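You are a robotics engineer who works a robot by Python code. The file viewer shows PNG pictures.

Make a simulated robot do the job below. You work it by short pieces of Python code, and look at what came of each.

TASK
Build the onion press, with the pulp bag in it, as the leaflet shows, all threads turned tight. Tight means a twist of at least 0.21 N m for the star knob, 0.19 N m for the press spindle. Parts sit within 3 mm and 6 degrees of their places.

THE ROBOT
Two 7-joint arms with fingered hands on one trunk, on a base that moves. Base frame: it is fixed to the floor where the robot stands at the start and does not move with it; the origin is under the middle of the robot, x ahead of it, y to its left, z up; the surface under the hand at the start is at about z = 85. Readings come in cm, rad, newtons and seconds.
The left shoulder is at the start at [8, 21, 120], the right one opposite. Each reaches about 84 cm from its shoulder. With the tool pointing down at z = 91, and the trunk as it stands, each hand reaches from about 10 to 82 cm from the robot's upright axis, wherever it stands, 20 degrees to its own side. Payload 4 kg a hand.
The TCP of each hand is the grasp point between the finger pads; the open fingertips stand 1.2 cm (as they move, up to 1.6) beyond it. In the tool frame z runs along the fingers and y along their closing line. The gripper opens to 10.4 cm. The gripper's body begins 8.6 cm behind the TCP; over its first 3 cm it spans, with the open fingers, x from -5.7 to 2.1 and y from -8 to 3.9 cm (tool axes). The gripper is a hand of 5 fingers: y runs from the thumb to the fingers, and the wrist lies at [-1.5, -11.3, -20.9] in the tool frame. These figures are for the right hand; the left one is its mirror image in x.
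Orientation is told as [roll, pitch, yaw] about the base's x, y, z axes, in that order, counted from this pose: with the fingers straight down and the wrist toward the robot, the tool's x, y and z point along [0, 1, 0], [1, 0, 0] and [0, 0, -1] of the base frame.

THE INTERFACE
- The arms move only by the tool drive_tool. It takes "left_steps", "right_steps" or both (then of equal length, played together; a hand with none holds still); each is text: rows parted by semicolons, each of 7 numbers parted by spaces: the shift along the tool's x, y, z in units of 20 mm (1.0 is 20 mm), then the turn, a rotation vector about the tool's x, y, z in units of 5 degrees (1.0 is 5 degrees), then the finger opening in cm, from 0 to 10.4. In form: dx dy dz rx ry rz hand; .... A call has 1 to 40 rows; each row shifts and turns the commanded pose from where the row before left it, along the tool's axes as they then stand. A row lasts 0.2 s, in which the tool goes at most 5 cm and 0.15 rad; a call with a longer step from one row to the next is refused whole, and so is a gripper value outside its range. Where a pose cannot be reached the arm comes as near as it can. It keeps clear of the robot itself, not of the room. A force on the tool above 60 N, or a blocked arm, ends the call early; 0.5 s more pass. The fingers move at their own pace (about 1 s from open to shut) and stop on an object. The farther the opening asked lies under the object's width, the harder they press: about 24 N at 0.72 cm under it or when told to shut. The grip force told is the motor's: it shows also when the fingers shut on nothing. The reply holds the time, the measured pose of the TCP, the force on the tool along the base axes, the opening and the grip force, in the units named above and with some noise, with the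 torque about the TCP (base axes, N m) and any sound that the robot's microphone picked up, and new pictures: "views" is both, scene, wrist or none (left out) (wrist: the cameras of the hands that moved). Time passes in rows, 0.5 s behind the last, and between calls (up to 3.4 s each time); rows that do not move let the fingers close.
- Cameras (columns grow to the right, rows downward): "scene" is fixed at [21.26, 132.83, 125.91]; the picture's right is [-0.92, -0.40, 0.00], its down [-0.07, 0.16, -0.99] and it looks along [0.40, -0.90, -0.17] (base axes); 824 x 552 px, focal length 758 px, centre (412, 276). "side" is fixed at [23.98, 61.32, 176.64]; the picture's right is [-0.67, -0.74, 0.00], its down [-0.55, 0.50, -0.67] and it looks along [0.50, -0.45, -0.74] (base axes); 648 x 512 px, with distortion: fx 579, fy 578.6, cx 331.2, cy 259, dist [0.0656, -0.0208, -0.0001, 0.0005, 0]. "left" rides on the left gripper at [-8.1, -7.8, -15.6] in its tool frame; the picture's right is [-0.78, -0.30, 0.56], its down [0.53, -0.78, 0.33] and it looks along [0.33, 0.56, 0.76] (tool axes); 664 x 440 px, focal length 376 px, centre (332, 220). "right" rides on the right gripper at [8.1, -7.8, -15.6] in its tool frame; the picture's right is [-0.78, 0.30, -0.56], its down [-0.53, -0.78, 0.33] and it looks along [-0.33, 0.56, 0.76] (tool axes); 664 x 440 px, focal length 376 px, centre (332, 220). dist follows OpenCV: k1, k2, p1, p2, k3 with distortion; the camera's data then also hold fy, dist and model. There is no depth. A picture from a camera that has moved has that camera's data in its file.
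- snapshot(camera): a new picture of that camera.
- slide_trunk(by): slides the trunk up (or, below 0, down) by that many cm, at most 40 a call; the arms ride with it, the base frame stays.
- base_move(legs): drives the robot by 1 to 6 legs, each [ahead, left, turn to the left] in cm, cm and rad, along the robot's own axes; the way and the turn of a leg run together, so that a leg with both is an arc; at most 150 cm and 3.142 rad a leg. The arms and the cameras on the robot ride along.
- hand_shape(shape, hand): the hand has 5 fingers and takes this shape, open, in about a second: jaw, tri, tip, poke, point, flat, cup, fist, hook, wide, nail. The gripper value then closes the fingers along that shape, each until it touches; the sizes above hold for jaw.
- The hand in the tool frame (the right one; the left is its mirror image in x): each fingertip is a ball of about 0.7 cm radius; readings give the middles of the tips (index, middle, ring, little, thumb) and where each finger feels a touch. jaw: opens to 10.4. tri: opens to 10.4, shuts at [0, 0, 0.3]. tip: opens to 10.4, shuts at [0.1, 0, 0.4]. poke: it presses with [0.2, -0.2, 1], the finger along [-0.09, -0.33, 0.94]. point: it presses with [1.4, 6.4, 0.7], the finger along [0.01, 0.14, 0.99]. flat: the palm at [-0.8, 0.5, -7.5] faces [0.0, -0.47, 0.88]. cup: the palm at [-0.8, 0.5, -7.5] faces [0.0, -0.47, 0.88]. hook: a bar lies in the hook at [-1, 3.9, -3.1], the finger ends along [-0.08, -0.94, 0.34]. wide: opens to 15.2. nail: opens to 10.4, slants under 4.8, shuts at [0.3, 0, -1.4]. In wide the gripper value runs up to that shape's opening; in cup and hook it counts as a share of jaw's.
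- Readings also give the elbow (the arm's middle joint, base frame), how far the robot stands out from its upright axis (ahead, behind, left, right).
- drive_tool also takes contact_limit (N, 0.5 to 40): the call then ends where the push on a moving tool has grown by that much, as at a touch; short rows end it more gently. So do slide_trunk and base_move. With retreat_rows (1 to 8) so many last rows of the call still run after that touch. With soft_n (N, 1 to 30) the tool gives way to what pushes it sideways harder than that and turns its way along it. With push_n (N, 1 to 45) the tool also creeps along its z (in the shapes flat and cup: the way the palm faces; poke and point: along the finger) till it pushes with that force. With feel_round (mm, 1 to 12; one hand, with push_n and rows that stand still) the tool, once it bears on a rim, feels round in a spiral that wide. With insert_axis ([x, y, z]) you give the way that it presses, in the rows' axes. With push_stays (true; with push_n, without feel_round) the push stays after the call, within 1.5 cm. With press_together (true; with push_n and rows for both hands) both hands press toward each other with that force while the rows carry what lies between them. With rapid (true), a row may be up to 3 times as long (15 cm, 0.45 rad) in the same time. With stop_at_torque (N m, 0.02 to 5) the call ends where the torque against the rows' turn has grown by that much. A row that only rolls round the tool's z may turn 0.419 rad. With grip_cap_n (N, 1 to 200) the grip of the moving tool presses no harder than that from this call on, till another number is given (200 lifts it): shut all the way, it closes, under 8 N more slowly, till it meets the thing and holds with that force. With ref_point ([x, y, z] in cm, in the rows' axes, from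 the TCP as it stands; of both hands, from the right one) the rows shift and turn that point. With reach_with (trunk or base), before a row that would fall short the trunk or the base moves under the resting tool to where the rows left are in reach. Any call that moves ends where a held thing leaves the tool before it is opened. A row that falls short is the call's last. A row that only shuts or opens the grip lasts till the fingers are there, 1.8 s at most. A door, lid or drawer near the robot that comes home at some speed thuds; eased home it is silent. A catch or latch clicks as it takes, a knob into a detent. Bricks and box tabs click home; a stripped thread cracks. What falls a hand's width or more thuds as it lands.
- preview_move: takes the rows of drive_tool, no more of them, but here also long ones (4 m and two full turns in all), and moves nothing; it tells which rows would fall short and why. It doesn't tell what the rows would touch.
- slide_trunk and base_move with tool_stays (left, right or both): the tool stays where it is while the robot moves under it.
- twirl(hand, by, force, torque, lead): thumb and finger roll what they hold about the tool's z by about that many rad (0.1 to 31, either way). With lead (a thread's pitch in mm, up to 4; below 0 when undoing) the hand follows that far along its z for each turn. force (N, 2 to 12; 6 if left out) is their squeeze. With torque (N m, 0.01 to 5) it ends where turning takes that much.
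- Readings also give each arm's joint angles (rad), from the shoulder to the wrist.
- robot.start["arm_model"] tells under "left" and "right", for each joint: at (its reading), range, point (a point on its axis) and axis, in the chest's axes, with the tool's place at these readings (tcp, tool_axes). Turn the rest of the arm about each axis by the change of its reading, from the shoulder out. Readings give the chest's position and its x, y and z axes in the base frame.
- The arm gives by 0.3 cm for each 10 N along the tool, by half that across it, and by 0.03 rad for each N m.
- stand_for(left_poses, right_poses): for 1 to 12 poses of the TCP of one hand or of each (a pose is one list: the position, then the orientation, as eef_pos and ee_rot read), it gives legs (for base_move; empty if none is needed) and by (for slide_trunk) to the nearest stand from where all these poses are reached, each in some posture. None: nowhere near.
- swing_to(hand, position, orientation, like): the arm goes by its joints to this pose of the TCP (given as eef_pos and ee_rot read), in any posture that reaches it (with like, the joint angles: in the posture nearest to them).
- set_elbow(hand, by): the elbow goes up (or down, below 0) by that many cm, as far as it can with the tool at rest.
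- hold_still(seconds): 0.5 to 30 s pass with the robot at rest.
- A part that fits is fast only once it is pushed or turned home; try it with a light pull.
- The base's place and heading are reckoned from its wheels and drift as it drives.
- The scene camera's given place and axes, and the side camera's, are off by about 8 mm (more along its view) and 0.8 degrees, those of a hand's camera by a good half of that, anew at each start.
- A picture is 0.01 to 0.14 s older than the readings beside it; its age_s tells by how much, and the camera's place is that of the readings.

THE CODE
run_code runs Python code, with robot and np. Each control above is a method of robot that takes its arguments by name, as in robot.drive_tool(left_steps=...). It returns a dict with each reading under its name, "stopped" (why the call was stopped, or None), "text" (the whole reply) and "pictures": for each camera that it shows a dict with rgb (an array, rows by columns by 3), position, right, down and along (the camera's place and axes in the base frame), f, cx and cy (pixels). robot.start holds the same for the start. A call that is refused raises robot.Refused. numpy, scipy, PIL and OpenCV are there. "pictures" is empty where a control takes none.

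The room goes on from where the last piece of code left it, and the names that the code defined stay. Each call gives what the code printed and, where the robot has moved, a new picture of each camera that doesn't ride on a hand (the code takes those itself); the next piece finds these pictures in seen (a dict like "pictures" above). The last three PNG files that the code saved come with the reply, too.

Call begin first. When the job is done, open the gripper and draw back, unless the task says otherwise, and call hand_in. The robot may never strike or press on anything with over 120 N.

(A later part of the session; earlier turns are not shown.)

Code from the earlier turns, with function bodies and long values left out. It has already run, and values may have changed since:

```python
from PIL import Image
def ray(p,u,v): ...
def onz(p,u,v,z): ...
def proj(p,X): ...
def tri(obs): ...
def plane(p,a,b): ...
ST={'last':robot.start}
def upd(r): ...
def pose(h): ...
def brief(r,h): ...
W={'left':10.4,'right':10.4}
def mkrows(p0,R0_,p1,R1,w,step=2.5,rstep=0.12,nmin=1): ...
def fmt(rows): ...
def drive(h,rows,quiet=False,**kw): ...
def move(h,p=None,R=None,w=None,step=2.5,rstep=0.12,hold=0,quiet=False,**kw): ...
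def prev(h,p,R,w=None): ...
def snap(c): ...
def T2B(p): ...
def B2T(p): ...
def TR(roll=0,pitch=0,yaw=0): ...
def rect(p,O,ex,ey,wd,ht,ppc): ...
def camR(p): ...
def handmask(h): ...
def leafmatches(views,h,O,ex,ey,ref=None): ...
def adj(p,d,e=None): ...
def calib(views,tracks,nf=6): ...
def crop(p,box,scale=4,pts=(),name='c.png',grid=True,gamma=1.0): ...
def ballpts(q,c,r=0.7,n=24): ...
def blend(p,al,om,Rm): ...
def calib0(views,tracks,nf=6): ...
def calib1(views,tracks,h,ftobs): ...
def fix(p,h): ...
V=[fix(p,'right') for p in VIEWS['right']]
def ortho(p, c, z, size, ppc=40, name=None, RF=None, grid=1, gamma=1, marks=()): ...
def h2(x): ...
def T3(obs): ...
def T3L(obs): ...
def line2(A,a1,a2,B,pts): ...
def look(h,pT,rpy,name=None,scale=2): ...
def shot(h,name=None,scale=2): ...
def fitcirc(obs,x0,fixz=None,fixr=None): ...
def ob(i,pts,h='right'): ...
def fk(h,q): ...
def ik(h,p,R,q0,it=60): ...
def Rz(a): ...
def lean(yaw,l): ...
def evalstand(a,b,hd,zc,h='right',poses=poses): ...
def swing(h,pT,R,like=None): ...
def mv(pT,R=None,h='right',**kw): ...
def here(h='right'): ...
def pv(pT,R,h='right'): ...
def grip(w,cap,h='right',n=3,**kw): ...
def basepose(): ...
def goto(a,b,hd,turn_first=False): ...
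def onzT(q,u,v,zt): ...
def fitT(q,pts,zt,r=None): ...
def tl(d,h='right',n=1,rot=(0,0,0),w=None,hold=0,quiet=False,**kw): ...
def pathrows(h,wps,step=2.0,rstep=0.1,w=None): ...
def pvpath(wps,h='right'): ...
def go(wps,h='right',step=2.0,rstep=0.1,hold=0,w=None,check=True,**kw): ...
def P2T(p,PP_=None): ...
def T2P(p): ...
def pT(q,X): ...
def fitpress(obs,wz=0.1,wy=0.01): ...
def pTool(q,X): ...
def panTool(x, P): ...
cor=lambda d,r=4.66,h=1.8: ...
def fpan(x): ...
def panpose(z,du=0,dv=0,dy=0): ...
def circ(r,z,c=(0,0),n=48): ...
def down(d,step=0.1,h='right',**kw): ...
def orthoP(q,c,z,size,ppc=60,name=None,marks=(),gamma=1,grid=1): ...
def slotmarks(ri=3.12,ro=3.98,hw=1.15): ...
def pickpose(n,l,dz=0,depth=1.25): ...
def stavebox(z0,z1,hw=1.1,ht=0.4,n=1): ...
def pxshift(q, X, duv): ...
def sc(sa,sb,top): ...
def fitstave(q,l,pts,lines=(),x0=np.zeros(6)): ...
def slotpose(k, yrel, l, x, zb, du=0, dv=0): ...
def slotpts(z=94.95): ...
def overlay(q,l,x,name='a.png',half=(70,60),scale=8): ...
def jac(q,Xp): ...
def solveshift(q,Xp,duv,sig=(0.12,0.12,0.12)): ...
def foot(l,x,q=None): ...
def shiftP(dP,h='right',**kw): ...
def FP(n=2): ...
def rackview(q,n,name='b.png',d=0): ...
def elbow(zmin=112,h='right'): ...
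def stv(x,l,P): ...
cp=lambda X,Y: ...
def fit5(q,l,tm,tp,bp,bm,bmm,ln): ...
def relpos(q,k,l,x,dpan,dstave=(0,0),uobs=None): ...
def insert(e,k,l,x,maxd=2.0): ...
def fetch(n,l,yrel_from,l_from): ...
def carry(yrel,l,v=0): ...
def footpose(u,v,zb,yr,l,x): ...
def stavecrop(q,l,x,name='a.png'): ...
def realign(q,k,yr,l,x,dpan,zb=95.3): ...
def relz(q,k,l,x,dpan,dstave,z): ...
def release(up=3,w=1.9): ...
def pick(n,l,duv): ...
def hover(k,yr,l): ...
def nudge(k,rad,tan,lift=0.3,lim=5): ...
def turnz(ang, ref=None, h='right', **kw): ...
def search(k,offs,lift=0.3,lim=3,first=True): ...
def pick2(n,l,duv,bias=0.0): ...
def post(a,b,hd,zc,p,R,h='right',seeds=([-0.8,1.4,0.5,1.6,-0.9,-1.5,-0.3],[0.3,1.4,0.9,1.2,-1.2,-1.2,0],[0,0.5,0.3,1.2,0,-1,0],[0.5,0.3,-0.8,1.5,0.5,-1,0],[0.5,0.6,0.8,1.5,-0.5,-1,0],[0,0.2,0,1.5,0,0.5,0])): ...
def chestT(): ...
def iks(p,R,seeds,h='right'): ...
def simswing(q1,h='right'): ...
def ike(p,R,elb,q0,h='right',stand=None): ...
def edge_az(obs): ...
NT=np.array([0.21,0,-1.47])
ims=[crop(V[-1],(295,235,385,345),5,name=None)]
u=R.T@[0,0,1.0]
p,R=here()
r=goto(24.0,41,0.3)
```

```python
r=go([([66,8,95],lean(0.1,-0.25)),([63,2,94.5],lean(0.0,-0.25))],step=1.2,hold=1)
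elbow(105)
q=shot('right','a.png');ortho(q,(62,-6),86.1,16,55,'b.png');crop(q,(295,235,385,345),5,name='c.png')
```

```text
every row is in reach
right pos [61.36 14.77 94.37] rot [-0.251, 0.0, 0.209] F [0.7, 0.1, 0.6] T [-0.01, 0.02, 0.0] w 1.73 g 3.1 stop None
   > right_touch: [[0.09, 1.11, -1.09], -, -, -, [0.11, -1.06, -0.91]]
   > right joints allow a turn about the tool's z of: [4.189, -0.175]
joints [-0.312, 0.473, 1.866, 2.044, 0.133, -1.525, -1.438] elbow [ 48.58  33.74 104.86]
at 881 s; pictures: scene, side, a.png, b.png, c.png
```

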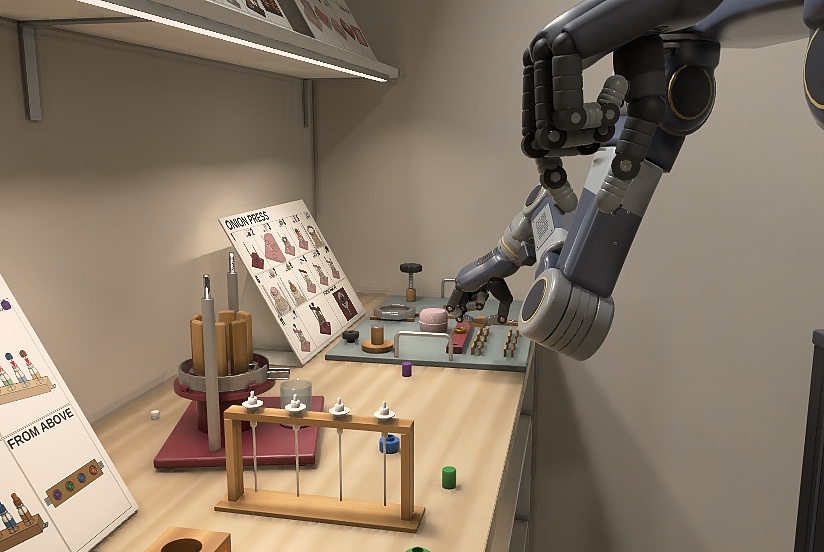

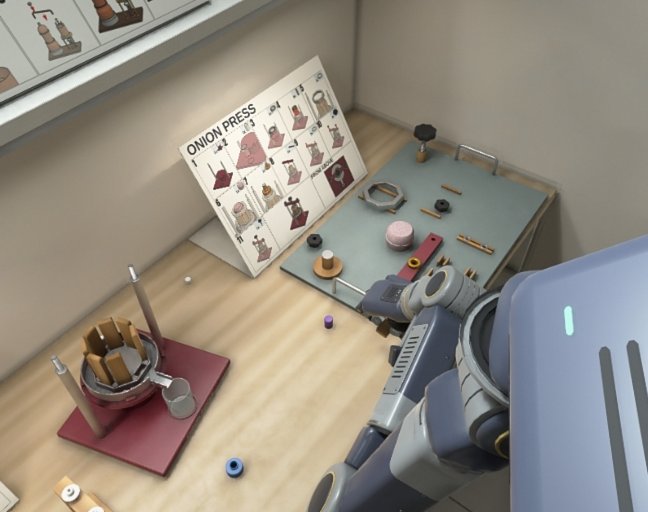

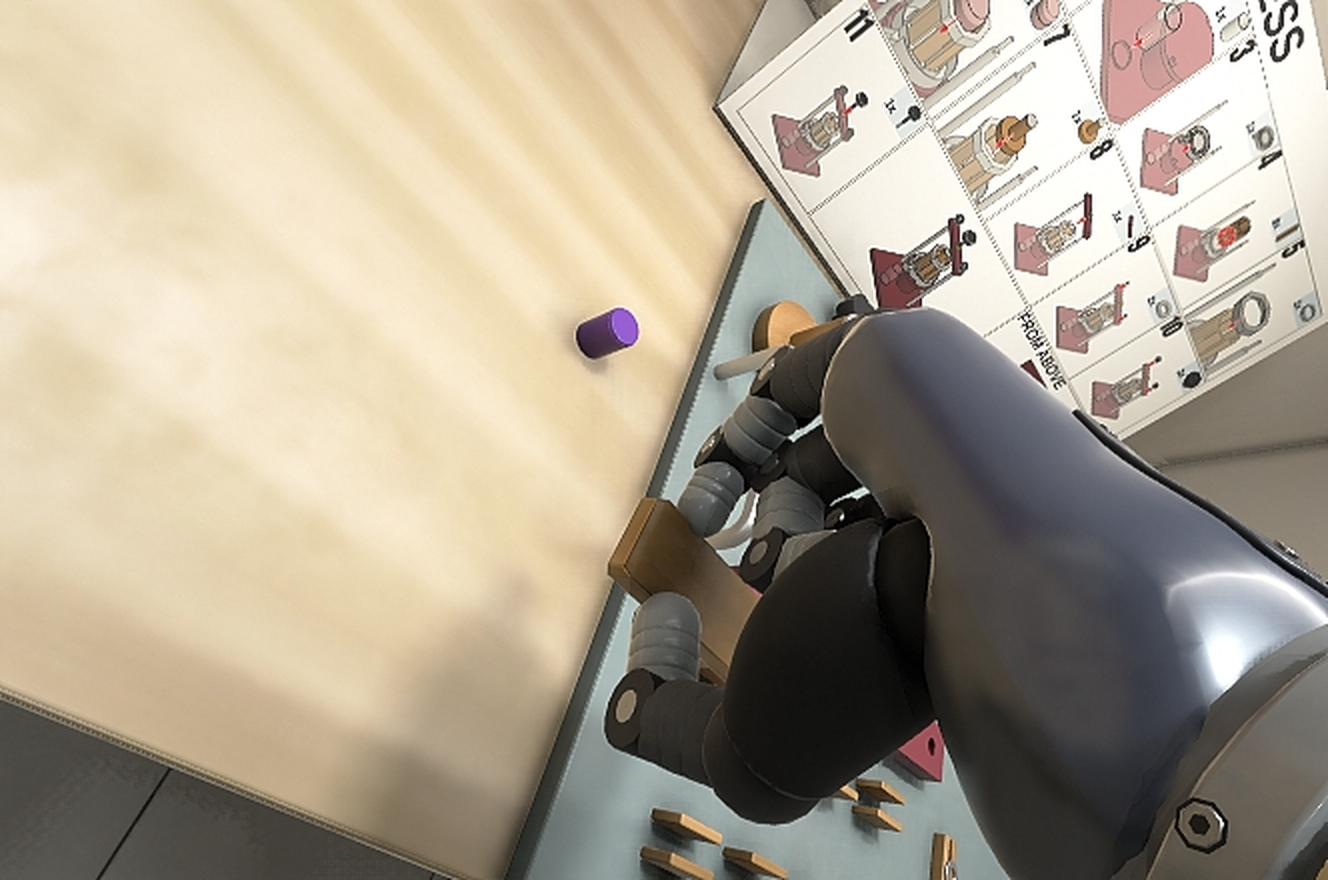

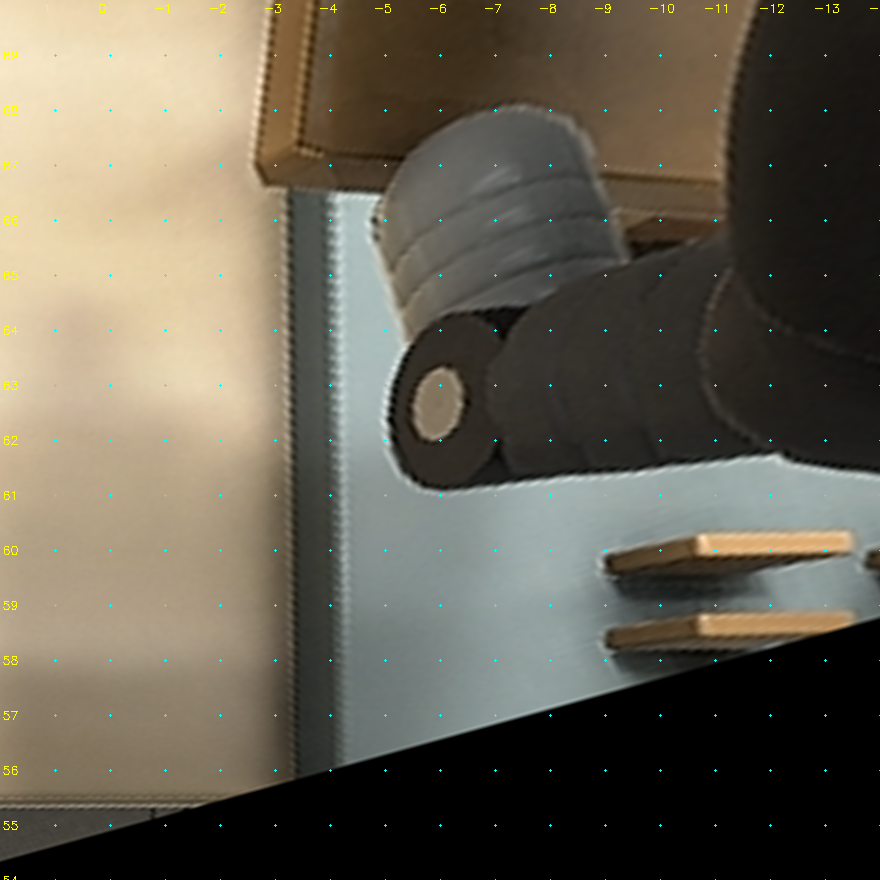

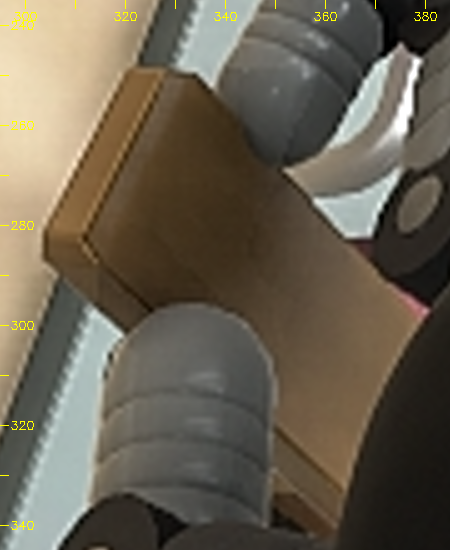

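```python
Rn_=lean(0.0,-0.25);gp=np.array([62.05,-2.6,0])
r=go([(gp+[0,0,91]-Rn_@NT,Rn_),(gp+[0,0,88.0]-Rn_@NT,Rn_)],step=0.8,contact_limit=3,hold=1)
q=shot('right');crop(q,(250,200,410,380),5,name='a.png')
r=down(0.95,contact_limit=1.5);print(here()[0]+here()[1]@NT)
q=shot('right');crop(q,(250,200,410,380),5,name='b.png')
```

```text
every row is in reach
right pos [61.3   9.48 86.47] rot [-0.249, 0.002, 0.202] F [1.0, 0.4, 0.7] T [0.0, 0.0, -0.02] w 1.73 g 3.1 stop None
   > right_touch: [[0.14, 1.08, -1.06], -, -, -, [0.07, -1.1, -0.76]]
   > right joints allow a turn about the tool's z of: [6.283, -1.92]
right pos [61.38  9.41 85.59] rot [-0.249, 0.002, 0.2] F [-0.3, 0.0, -0.4] T [-0.05, 0.02, 0.0] w 1.71 g 2.9 stop None
   > right_touch: [[0.0, 0.97, -0.93], -, -, -, [-0.13, -1.27, -0.79]]
   > right joints allow a turn about the tool's z of: [6.283, -1.92]
[62.01 -2.78 86.96]
at 889 s; pictures: scene, side, a.png, b.png
```

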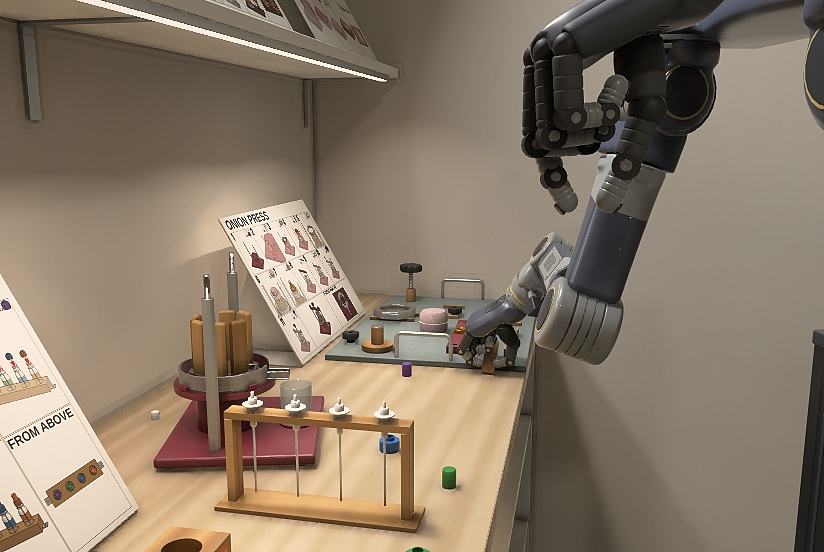

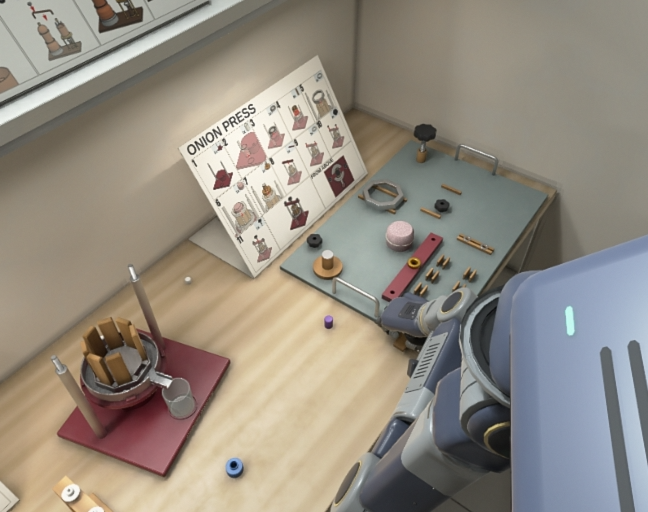

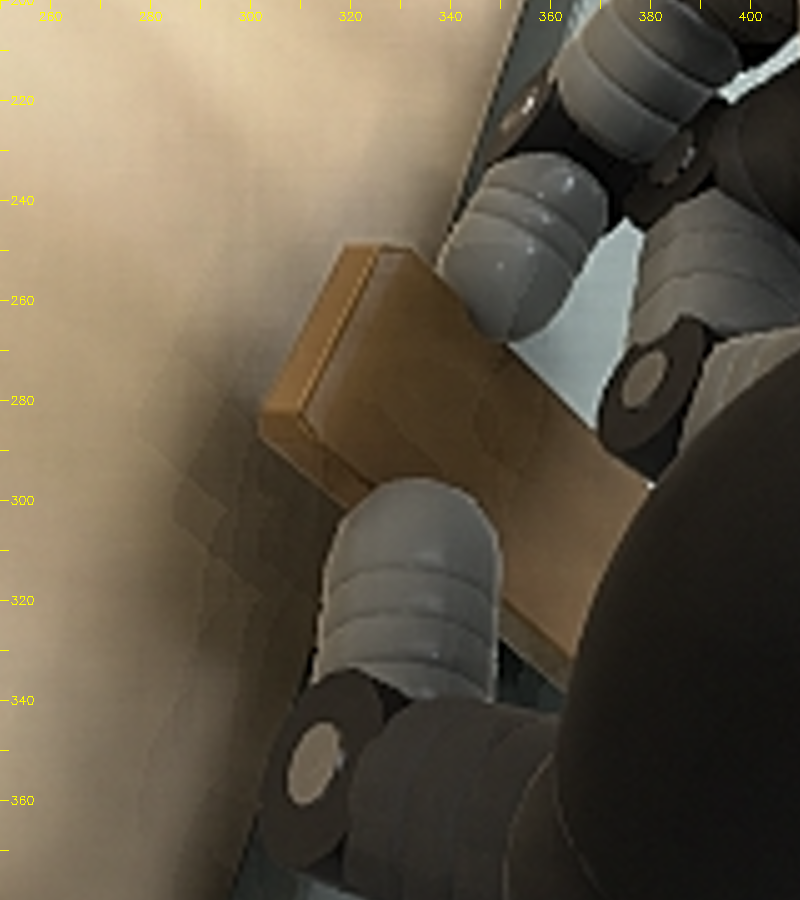

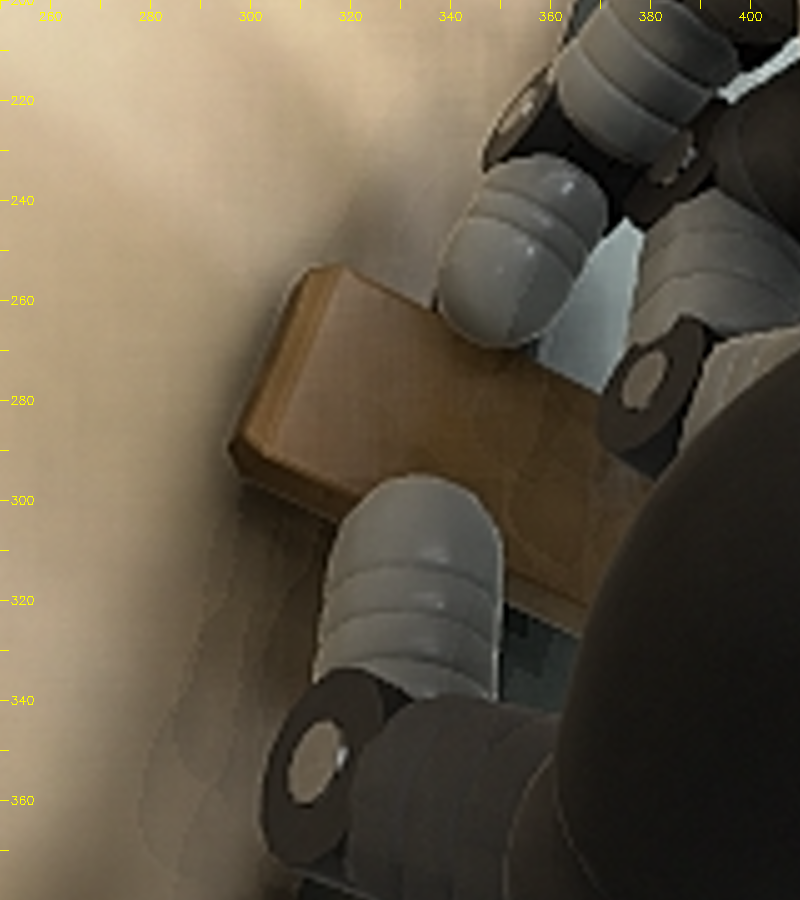

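```python
r=tl([0,0,0],w=3.6,hold=3,quiet=True)
r=down(-4,step=0.8,quiet=True)
q=shot('right','a.png');ortho(q,(62,-5),86.9,12,70,'b.png')
```

```text
at 893 s; pictures: scene, side, a.png, b.png
```

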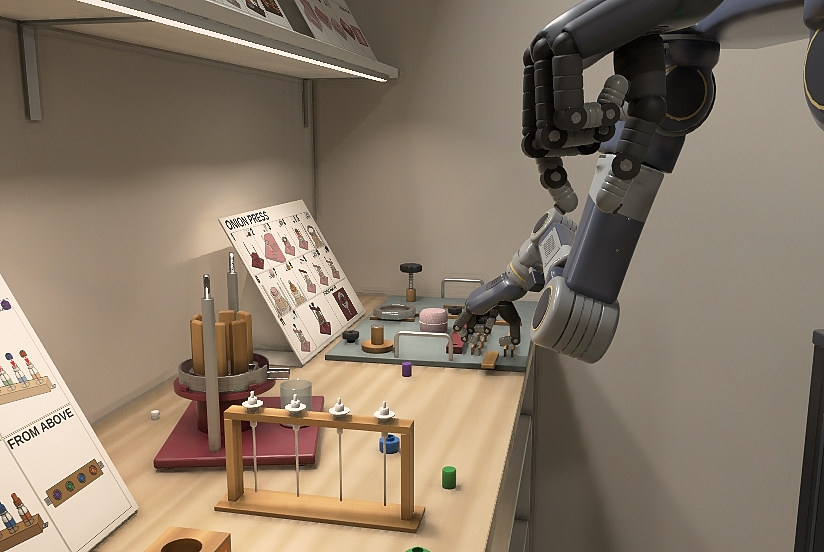

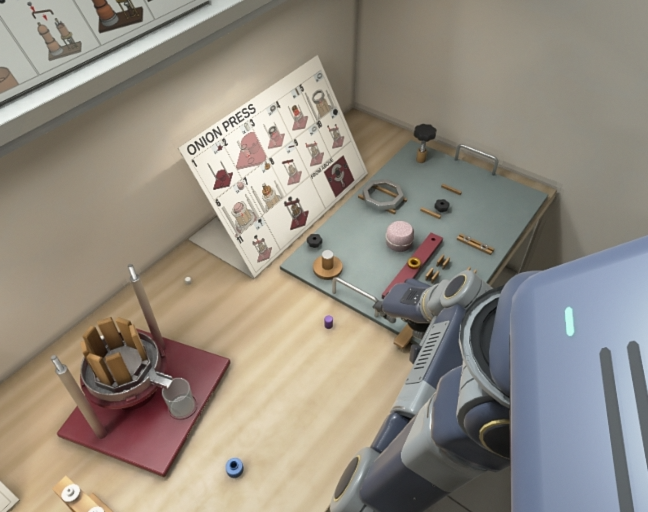

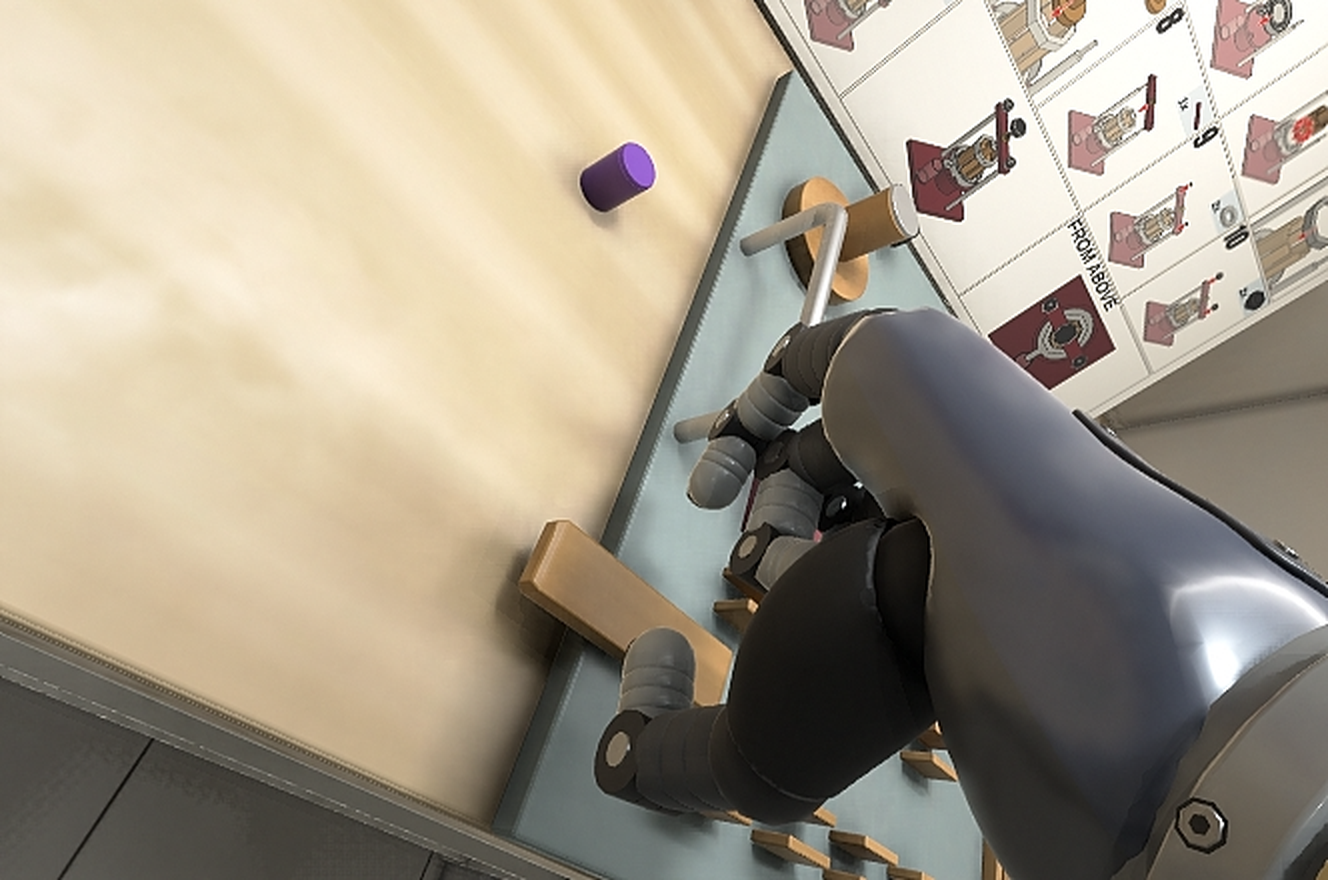

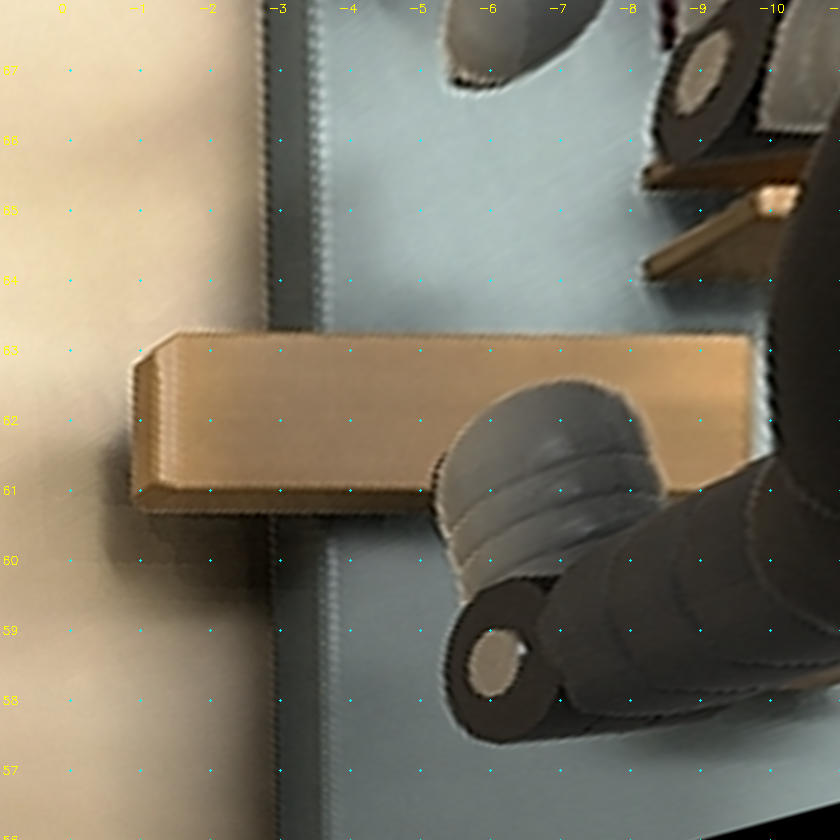

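```python
r=go([([62,2,95],lean(0,-0.25))],quiet=True)
r=upd(robot.hand_shape(shape='tip',hand='right'));W['right']=r['right_width']
r=tl([0,0,0],w=3.4,hold=4,quiet=True);print(r['right_fingertips'])
Rt_=lean(0,-0.75);TT=np.array([0.05,-0.03,0.38]);gp=np.array([62.14,-2.45,86.5])
r=go([(gp+[0,1,5]-Rt_@TT,Rt_)],hold=1)
print(r['right_joint angles'],B2T(r['right_elbow']))
q=shot('right','a.png');ortho(q,(62,-5),86.9,12,70,'b.png')
pvpath([(gp-Rt_@TT,Rt_)])
```

```text
every row is in reach
[[-0.02, 2.38, 0.43], [-0.95, -0.39, -4.64], [-2.57, -0.7, -5.46], [-3.65, -0.81, -6.13], [0.06, -2.49, 0.28]]
every row is in reach
right pos [61.17 11.58 91.79] rot [-0.748, 0.006, 0.203] F [-0.1, -0.9, 0.4] T [0.0, 0.03, -0.01] w 3.41 g 0.1 stop None
   > right joints allow a turn about the tool's z of: [5.76, -3.142]
[-0.799, 0.642, 2.375, 2.011, 0.272, -0.815, -1.92] [ 45.62  41.48 108.05]
every row is in reach
at 900 s; pictures: scene, side, a.png, b.png
```

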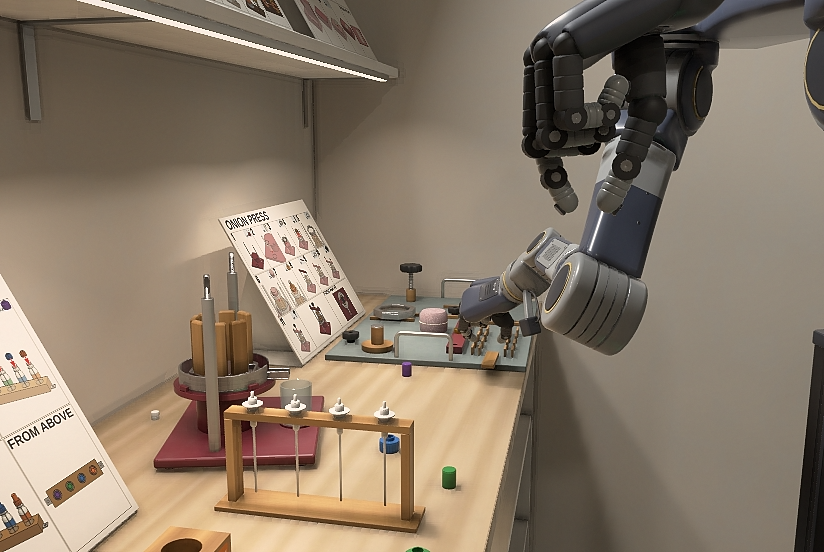

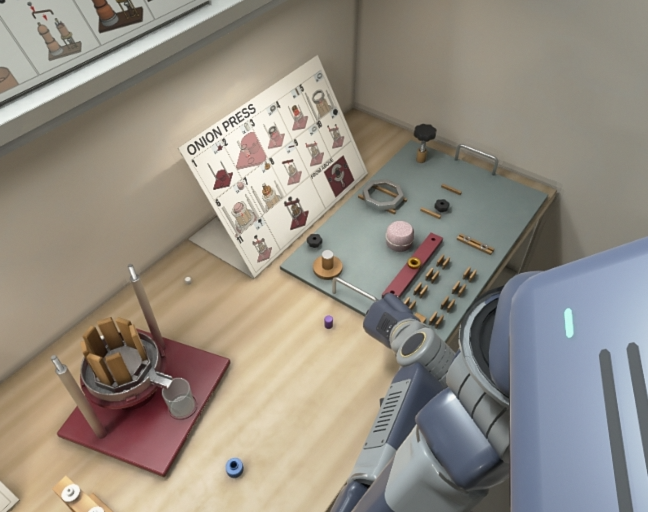

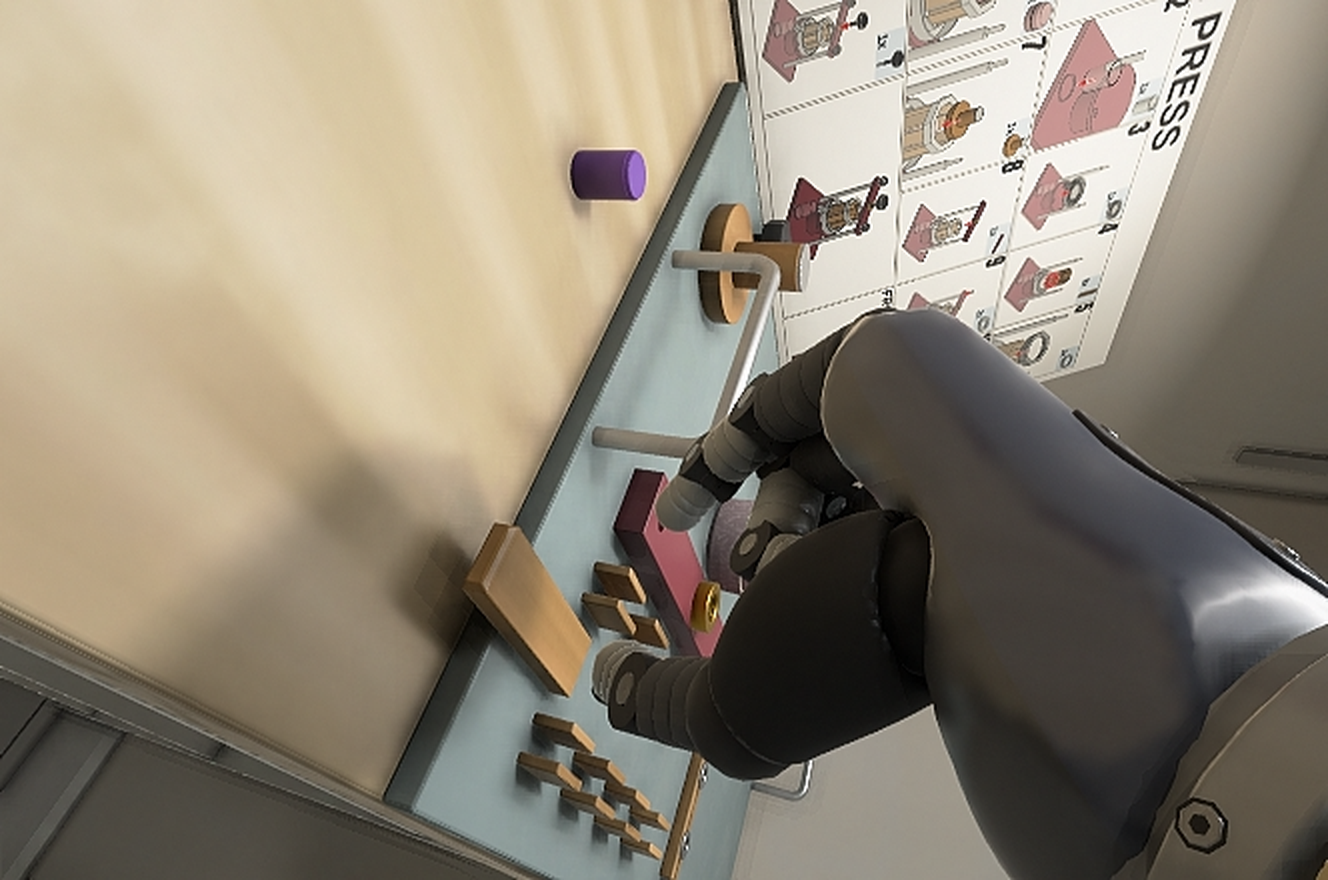

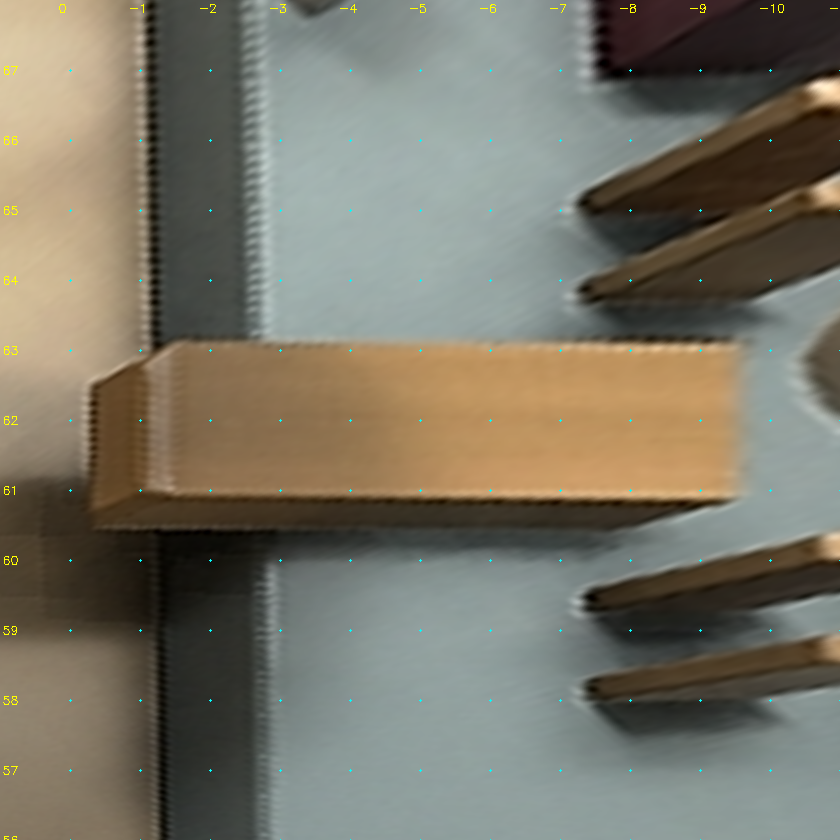

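```python
gp=np.array([62.06,-2.45,86.5])
r=go([(gp+[0,0.3,1.5]-Rt_@TT,Rt_),(gp-Rt_@TT,Rt_)],step=0.4,contact_limit=3,hold=1)
q=shot('right')
box=np.array([[gp[0]+sa*1.1,b,z] for sa in(-1,1) for b in(-1.45,-9.5) for z in(86.1,86.9)])
ft=np.array(q['ft'])[[0,4]]
crop(q,(270,220,390,360),7,np.vstack([pT(q,box),pTool(q,ft),pTool(q,[[ft[0,0],1.1,ft[0,2]],[ft[1,0],-1.1,ft[1,2]]])]),name='a.png');print(ft)
```

```text
every row is in reach
right pos [61.08 10.56 86.91] rot [-0.753, -0.005, 0.204] F [0.3, 0.1, 0.4] T [-0.03, -0.02, 0.01] w 3.41 g 0.0 stop None
   > right joints allow a turn about the tool's z of: [0.524, -3.316]
[[-0.02  2.38  0.43]
 [ 0.06 -2.49  0.28]]
at 904 s; pictures: scene, side, a.png
```

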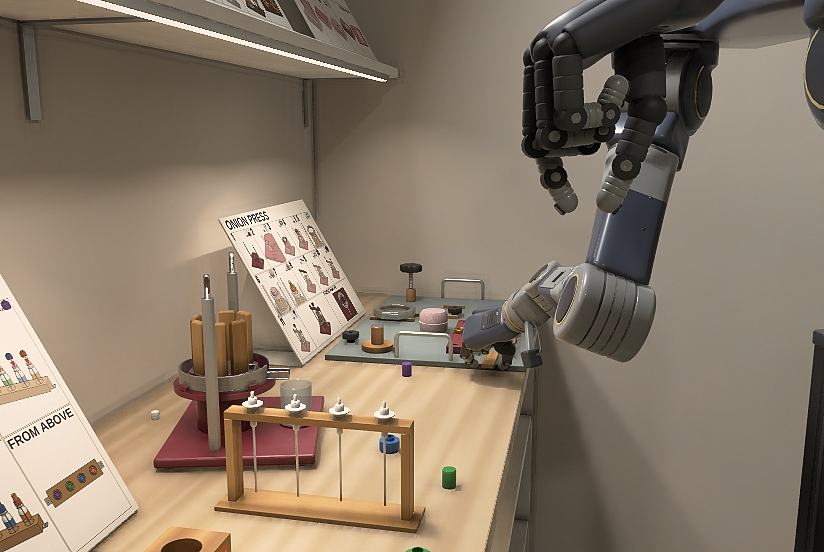

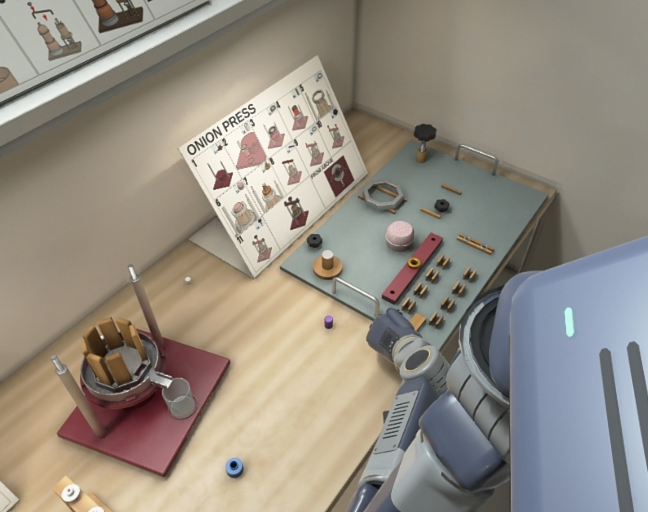

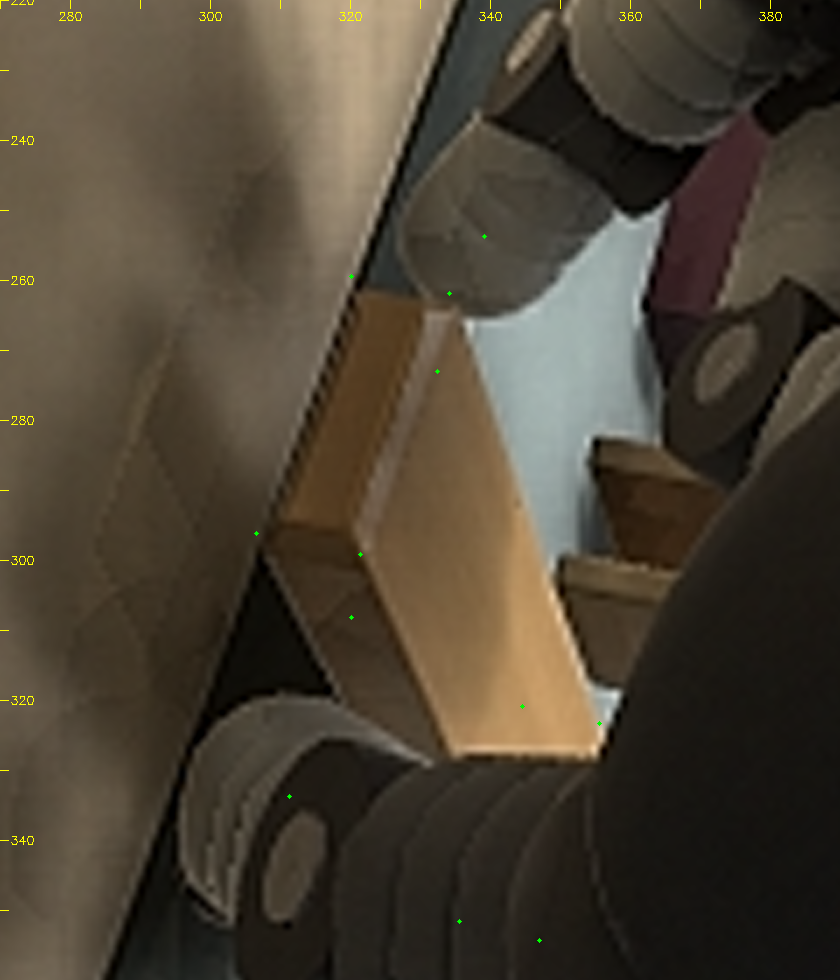

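```python
r=grip(0,10,n=4)
q0=shot('right');a=crop(q0,(290,230,380,350),7,name=None)
r=down(-3,step=0.6);r=upd(robot.hold_still(seconds=3))
q=shot('right');b=crop(q,(290,230,380,350),7,name=None);print(ST['last']['right_fingertips'],ST['last'].get('right_touch'),ST['last']['right_grip_force'])
Image.fromarray(np.hstack([a,b])).save('a.png')
```

```text
right pos [61.06 10.53 86.93] rot [-0.753, -0.005, 0.202] F [-0.5, -0.1, -0.8] T [0.01, -0.03, -0.04] w 1.79 g 10.2 stop None
   > right_touch: [[0.04, 1.12, 0.36], -, -, -, [0.03, -1.13, 0.3]]
   > right joints allow a turn about the tool's z of: [0.524, -3.316]
right pos [61.18 10.44 89.85] rot [-0.755, -0.002, 0.202] F [0.0, -0.7, 0.3] T [0.0, 0.02, 0.02] w 1.79 g 10.1 stop None
   > right_touch: [[0.03, 1.1, 0.39], -, -, -, [-0.03, -1.11, 0.34]]
   > right joints allow a turn about the tool's z of: [5.585, -3.316]
[[0.01, 1.46, 0.46], [-0.95, -0.12, -5.79], [-2.58, -0.41, -6.55], [-3.66, -0.49, -6.98], [-0.02, -1.68, 0.34]] [[-0.01, 1.19, 0.35], None, None, None, [-0.01, -1.09, 0.3]] 9.7
at 911 s; pictures: scene, side, a.png
```

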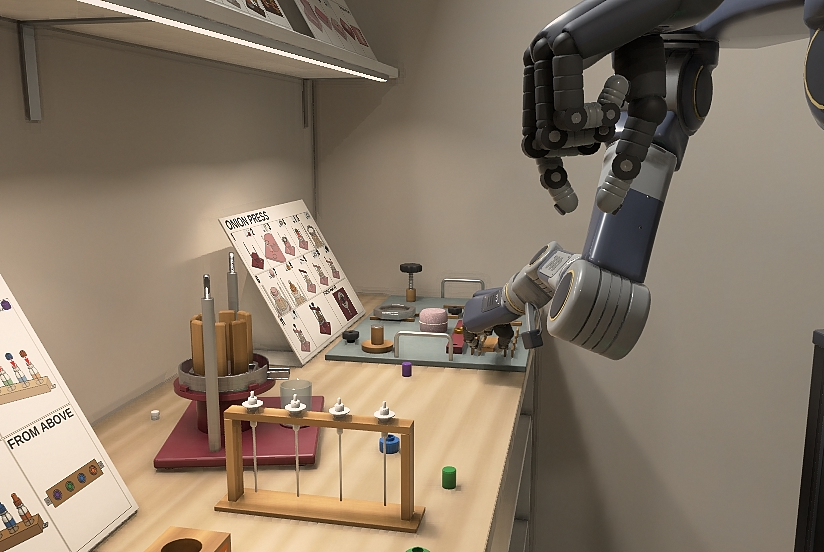

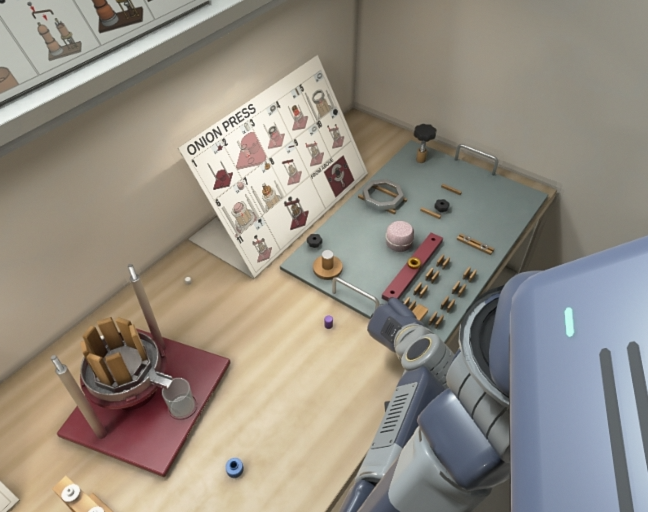

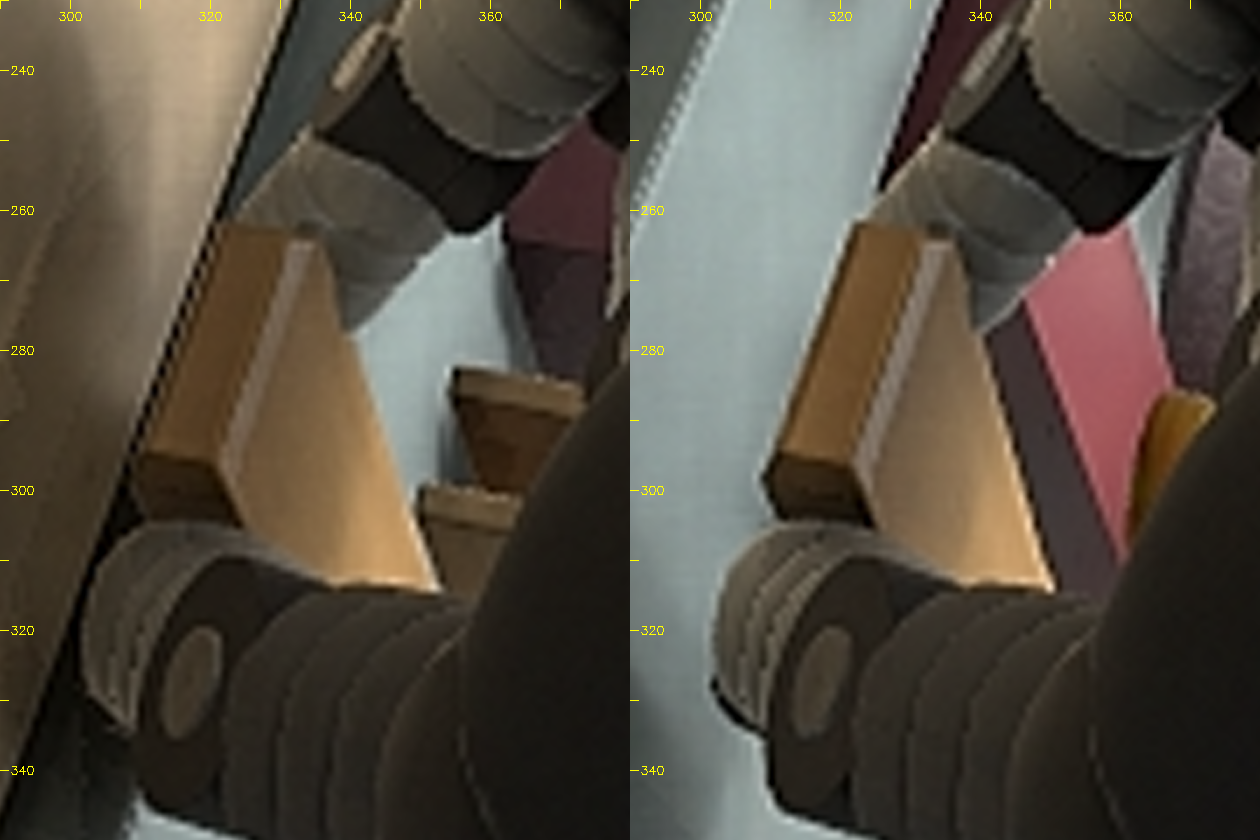

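```python
ortho(q,(62,-10),86.1,12,70,'b.png')
lp=0.785;FT=TT+7.28*np.array([-np.cos(lp),0,np.sin(lp)])
Ru=lean(-np.pi/2+0.008,np.pi/2-lp);print(Ru@(FT-TT))
HB=np.array([65.1,-10.3,86.1])
wps=[(np.array([64,-3,98.]),Rt_),(np.array([66,-6,100.]),lean(-0.4,-0.1)),(np.array([66,-9,100.]),lean(-1.0,0.5)),(HB+[0,0,5]-Ru@FT,Ru)]
if pvpath(wps+[(HB-Ru@FT,Ru)]):
    r=go(wps,step=1.0,rstep=0.07,hold=1)
    print(r['right_joint angles'],B2T(r['right_elbow']))
    q=shot('right','a.png')
```

```text
[-0.   -0.   -7.28]
every row is in reach
every row is in reach
right pos [65.55  3.07 98.6 ] rot [0.783, 0.001, -1.349] F [-0.5, -0.3, 0.0] T [-0.01, -0.04, 0.03] w 1.8 g 10.0 stop None
   > right_touch: [[0.17, 1.07, 0.41], -, -, -, [0.06, -1.03, 0.26]]
   > right joints allow a turn about the tool's z of: [1.047, -3.491]
[0.375, 1.192, 2.091, 1.902, 0.014, -1.227, -0.702] [ 66.32  23.66 120.98]
at 921 s; pictures: scene, side, b.png, a.png
```

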